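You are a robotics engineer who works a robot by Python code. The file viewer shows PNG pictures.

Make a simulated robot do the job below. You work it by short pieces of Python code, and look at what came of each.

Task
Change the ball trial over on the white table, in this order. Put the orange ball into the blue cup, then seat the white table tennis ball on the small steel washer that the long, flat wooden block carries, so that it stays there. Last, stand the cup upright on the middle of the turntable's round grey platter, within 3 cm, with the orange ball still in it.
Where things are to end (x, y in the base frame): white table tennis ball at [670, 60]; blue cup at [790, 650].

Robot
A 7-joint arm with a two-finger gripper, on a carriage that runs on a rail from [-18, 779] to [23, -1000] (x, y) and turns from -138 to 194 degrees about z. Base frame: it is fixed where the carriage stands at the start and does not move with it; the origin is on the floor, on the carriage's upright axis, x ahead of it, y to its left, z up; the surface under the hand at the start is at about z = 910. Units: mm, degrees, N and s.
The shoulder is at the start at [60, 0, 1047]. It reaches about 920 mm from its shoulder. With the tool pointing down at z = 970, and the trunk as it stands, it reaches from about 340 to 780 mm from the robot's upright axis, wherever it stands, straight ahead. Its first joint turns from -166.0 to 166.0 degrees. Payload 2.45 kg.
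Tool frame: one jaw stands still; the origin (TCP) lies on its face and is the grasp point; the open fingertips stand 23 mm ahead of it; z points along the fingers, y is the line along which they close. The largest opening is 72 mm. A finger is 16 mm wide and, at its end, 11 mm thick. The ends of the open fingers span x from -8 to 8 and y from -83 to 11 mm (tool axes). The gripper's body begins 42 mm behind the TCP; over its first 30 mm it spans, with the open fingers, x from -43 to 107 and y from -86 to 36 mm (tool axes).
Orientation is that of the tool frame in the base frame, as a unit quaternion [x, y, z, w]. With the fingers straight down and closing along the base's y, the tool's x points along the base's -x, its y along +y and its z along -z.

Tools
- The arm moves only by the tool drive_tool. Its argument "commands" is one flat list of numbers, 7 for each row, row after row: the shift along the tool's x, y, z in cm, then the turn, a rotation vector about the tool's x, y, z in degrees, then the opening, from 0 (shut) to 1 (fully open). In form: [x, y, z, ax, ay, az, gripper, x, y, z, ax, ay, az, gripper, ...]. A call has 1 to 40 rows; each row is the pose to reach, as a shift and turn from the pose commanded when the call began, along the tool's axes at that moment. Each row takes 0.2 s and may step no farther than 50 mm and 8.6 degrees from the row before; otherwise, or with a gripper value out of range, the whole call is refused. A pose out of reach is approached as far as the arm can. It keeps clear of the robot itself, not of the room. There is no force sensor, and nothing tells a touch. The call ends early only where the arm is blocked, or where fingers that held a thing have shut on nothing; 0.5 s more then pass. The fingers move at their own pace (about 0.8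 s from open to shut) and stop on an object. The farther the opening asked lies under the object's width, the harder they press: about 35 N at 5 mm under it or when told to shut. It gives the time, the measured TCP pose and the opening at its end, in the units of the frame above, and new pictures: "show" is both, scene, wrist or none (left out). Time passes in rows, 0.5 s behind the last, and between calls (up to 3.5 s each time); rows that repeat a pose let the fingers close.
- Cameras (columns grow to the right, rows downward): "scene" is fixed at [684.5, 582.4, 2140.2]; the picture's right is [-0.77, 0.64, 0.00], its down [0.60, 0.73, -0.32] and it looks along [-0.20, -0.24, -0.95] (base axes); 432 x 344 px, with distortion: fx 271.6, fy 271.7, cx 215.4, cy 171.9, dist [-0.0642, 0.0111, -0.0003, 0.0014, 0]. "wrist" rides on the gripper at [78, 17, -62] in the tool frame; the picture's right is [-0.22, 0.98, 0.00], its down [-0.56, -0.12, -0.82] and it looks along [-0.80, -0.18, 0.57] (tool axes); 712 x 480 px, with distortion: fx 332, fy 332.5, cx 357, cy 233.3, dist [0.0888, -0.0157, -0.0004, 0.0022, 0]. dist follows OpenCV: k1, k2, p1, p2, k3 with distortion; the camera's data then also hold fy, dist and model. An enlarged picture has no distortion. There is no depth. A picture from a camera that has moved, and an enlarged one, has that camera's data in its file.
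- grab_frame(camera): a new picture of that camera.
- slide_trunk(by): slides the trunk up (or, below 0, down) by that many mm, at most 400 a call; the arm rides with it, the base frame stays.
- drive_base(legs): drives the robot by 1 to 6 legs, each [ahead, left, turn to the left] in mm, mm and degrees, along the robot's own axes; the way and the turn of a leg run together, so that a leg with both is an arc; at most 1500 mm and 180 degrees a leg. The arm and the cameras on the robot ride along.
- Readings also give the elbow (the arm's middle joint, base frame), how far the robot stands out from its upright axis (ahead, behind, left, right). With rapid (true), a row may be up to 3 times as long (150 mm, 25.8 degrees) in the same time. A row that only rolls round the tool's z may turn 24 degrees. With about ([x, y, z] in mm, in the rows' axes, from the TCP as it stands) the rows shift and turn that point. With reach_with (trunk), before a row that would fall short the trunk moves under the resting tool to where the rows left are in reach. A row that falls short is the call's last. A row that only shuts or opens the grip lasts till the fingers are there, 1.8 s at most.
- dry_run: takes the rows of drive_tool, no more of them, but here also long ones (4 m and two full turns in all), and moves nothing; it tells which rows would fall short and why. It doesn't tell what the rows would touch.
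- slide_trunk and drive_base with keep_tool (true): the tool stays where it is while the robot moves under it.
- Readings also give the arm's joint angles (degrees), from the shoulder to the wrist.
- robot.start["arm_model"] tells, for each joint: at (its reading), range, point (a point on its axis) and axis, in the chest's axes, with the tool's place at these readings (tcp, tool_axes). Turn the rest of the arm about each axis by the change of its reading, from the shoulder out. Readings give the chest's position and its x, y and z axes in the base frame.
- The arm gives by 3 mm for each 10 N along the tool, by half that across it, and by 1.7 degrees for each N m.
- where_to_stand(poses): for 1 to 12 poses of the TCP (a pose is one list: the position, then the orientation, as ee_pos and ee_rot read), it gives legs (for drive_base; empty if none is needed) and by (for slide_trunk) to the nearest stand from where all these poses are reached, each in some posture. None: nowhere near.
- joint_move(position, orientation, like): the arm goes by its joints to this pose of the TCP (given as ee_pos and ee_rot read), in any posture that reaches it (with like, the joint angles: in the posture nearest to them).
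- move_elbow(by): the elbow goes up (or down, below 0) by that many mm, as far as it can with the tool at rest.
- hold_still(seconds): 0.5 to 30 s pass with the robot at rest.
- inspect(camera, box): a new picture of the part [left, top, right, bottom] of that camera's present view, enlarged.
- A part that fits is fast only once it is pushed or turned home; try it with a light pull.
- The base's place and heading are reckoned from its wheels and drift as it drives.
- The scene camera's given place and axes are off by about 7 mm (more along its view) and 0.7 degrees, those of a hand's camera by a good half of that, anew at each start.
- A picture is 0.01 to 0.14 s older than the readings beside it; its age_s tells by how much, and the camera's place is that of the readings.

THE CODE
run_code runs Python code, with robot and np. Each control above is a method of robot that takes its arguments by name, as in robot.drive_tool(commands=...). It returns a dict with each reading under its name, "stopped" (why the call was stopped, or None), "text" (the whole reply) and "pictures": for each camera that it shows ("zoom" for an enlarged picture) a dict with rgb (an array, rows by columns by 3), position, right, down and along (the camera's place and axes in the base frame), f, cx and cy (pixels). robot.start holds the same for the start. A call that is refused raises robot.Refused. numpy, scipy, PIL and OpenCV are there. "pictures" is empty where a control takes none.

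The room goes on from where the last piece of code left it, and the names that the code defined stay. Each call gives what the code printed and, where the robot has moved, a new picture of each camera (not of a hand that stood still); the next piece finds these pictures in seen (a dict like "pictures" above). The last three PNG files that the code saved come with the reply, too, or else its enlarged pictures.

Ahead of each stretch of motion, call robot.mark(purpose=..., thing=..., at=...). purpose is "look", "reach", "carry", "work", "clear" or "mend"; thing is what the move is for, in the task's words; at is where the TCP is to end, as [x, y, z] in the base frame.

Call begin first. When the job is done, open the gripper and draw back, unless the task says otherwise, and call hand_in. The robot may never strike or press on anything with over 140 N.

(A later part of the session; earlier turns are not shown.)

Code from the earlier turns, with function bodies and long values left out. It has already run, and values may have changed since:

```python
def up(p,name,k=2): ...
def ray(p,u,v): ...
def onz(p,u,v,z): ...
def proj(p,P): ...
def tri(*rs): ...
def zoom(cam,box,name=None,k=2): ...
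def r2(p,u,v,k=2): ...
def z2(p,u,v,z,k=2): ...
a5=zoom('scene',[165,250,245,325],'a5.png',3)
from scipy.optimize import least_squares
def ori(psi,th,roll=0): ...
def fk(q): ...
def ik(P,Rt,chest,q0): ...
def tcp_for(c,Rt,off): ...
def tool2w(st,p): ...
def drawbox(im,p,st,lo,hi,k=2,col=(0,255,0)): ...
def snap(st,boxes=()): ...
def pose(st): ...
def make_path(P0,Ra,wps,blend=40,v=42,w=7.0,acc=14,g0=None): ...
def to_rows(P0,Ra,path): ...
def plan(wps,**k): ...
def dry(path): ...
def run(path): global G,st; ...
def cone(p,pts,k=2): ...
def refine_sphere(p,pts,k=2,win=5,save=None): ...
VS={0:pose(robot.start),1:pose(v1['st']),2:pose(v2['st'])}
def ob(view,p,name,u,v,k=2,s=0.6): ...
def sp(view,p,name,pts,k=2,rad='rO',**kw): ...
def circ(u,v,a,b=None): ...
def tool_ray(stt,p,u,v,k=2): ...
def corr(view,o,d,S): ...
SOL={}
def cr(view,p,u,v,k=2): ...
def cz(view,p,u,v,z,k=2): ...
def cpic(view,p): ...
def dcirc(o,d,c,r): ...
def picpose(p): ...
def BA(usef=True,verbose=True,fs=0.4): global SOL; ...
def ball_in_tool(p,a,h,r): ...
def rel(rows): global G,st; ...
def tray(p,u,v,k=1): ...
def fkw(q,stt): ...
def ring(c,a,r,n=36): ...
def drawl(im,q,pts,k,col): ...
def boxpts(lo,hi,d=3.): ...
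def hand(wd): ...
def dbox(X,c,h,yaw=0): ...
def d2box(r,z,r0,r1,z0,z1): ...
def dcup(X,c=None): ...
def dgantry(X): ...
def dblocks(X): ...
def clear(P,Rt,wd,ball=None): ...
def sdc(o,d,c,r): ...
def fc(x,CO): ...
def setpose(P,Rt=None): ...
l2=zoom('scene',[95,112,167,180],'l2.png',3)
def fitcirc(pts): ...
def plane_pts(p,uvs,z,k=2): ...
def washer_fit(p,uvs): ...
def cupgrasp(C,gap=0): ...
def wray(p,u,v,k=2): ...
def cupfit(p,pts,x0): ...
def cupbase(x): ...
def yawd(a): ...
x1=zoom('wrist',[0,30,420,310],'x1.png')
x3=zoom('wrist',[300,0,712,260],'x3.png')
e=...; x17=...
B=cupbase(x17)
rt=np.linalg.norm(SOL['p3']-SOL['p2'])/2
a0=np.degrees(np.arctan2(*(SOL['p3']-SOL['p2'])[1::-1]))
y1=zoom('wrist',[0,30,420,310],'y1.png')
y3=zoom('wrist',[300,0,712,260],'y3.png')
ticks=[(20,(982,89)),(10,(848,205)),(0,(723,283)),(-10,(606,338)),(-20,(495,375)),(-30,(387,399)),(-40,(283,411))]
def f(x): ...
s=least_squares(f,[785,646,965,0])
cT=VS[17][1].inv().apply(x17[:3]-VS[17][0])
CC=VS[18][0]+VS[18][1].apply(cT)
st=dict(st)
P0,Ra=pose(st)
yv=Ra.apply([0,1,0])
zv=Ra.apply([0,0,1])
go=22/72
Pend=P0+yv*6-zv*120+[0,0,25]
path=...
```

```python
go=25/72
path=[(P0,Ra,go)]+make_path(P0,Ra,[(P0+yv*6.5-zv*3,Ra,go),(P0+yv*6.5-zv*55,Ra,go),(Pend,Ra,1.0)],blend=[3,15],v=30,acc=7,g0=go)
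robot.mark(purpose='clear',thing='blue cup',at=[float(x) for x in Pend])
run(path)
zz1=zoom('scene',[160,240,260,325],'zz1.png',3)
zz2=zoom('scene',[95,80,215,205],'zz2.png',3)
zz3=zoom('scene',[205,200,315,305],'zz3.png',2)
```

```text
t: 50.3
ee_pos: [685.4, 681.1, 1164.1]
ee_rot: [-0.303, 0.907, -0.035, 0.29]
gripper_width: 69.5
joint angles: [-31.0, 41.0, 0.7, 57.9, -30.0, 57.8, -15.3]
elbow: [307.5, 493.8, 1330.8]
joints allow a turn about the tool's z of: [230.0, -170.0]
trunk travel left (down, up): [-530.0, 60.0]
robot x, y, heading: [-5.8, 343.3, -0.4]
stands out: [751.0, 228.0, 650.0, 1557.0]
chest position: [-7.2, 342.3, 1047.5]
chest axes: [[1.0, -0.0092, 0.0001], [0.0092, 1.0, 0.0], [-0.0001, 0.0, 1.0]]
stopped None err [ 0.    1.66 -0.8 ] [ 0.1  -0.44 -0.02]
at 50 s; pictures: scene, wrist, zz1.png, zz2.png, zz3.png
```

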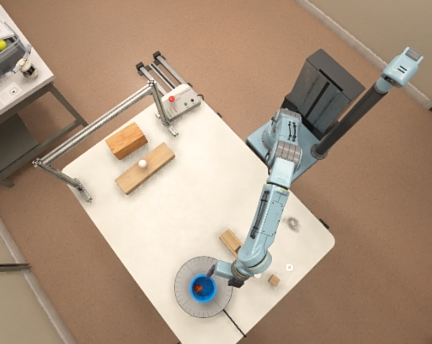

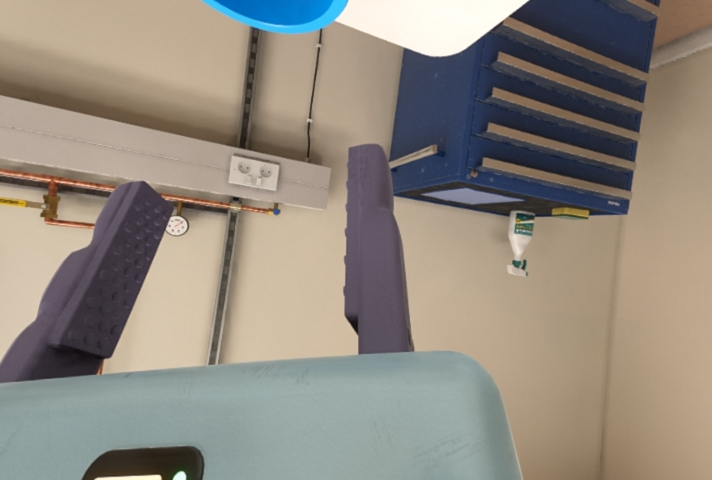

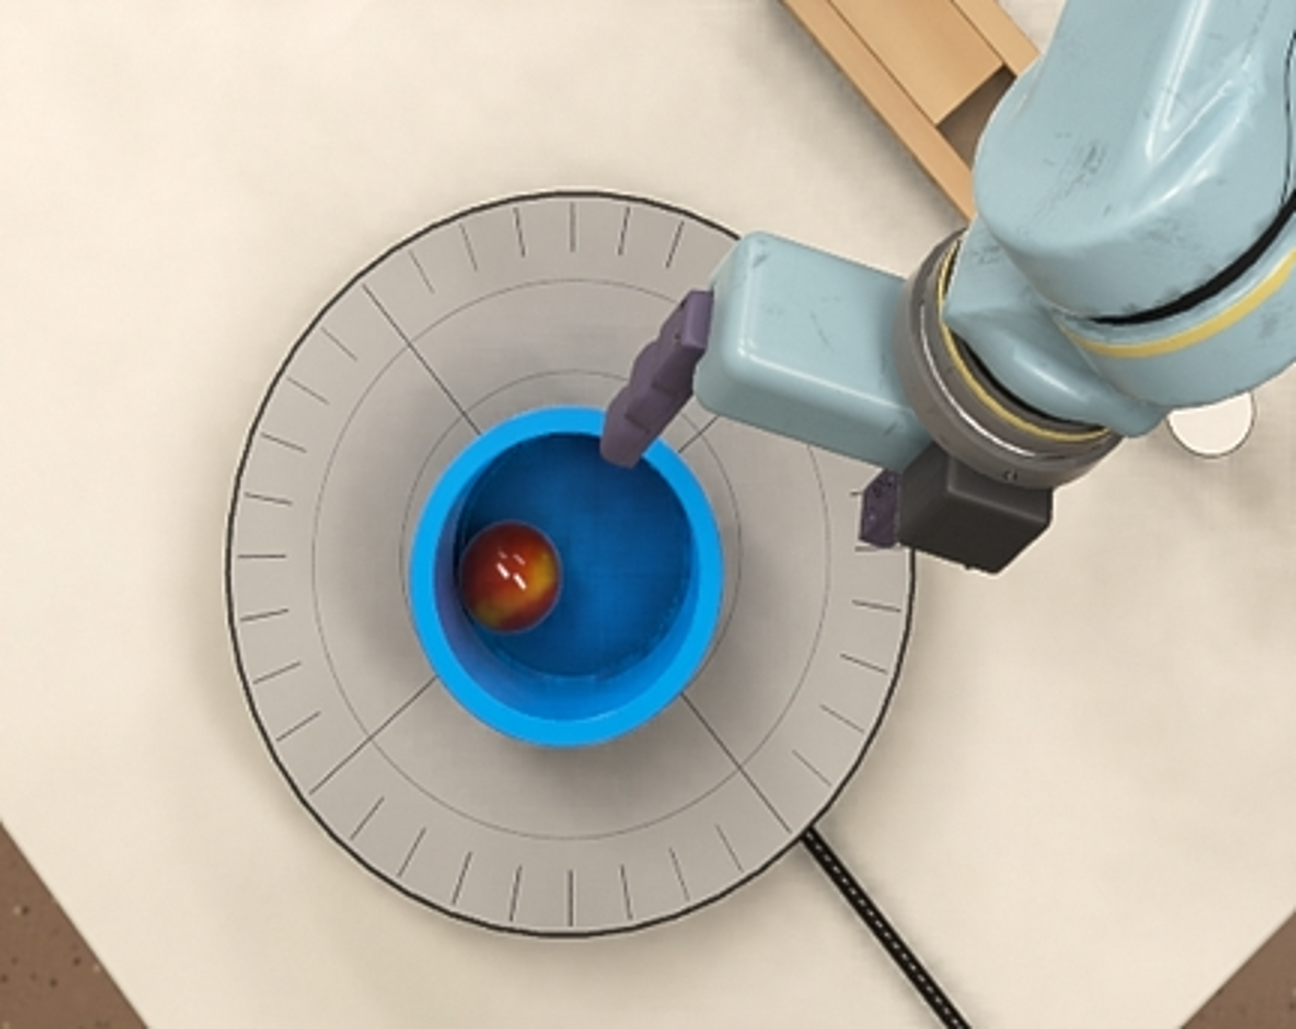

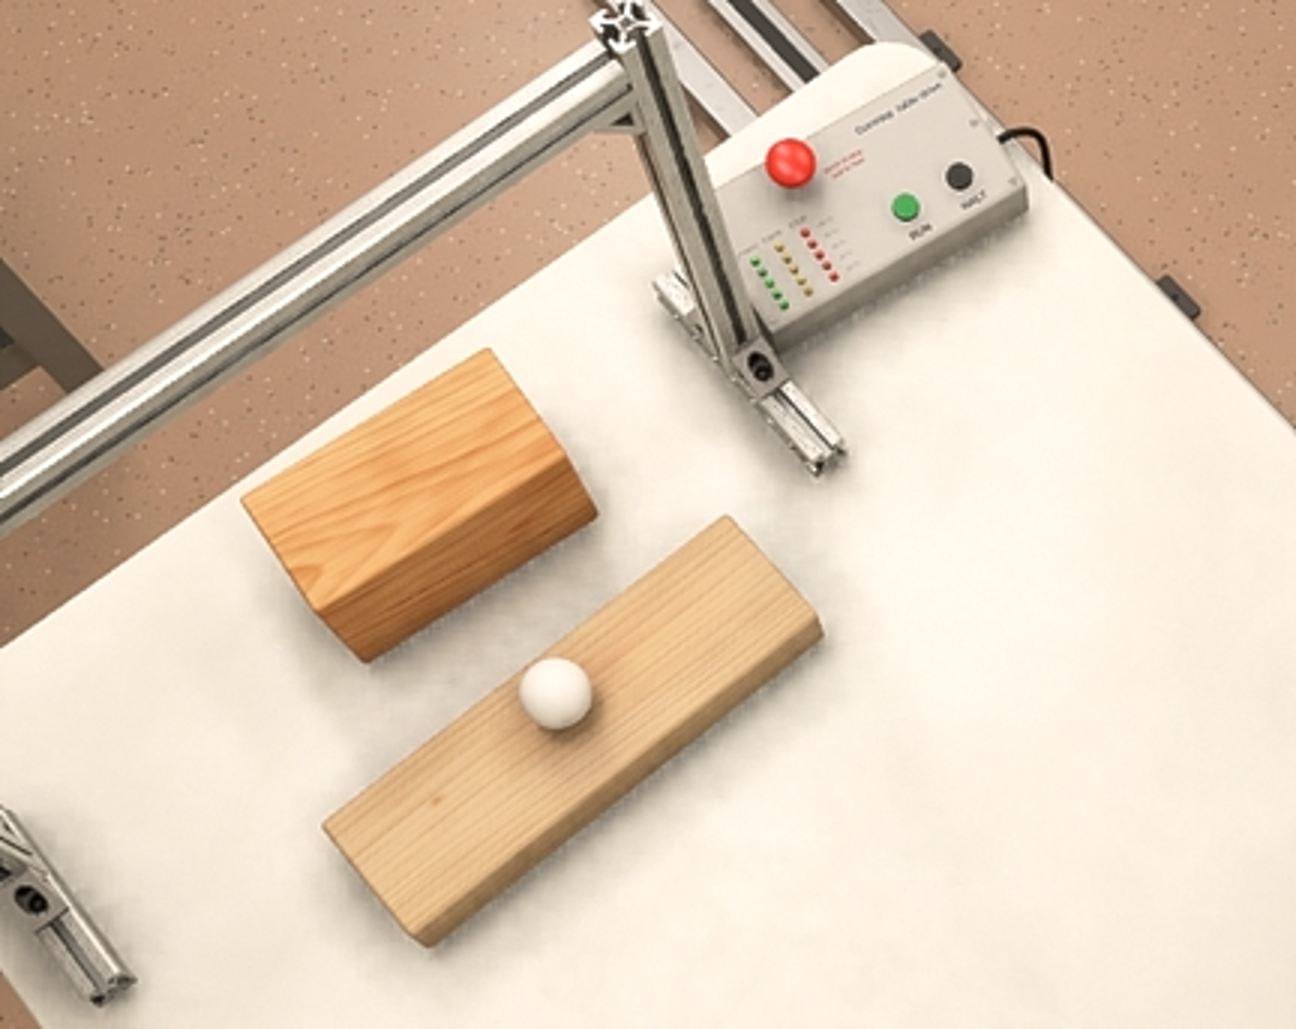

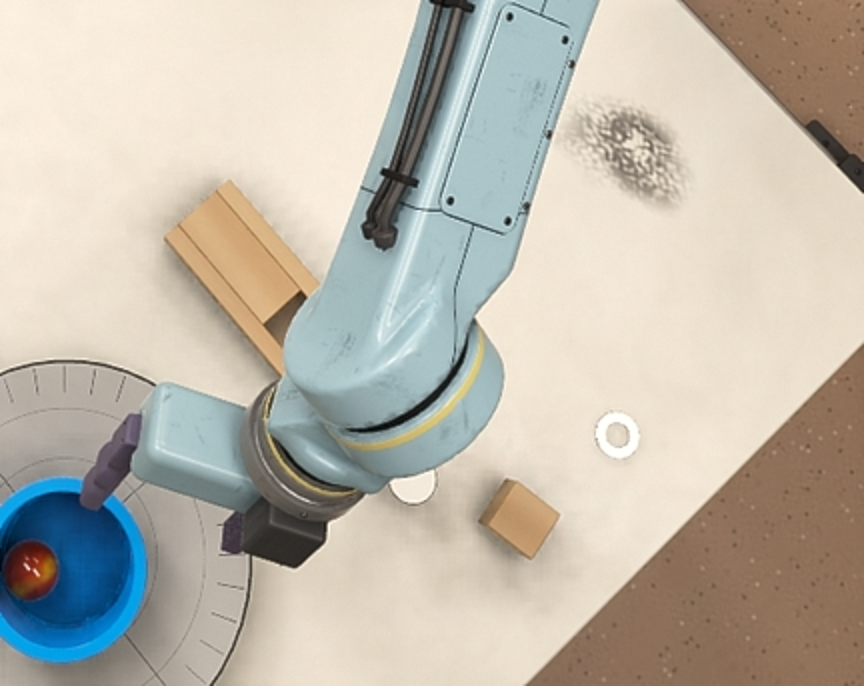

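```python
c,r,e=fitcirc([cz('s',zz1,u,v,1039.5,3) for u,v in [(411,576),(724,574),(568,406),(566,747),(682,693),(438,678)]])
pc=cz('s',a5,629,490,964.7,3)
print('cup',c,r,e,'platter',pc,'off',np.linalg.norm(c-pc[:2]))
print('white',cz('s',zz2,556,693,969.6,3),'washer',cz('s',l2,848,808,950.2,3))
```

```text
cup [783.18 646.2 ] 50.84519013319208 0.2992291785260335 platter [784.24 645.39 964.7 ] off 1.3379439048553434
white [671.65  55.83 969.6 ] washer [671.78  56.09 950.2 ]
at 50 s; pictures: none, as the robot has not moved
```

Request:
hand_in()

```text
Handed in.
```

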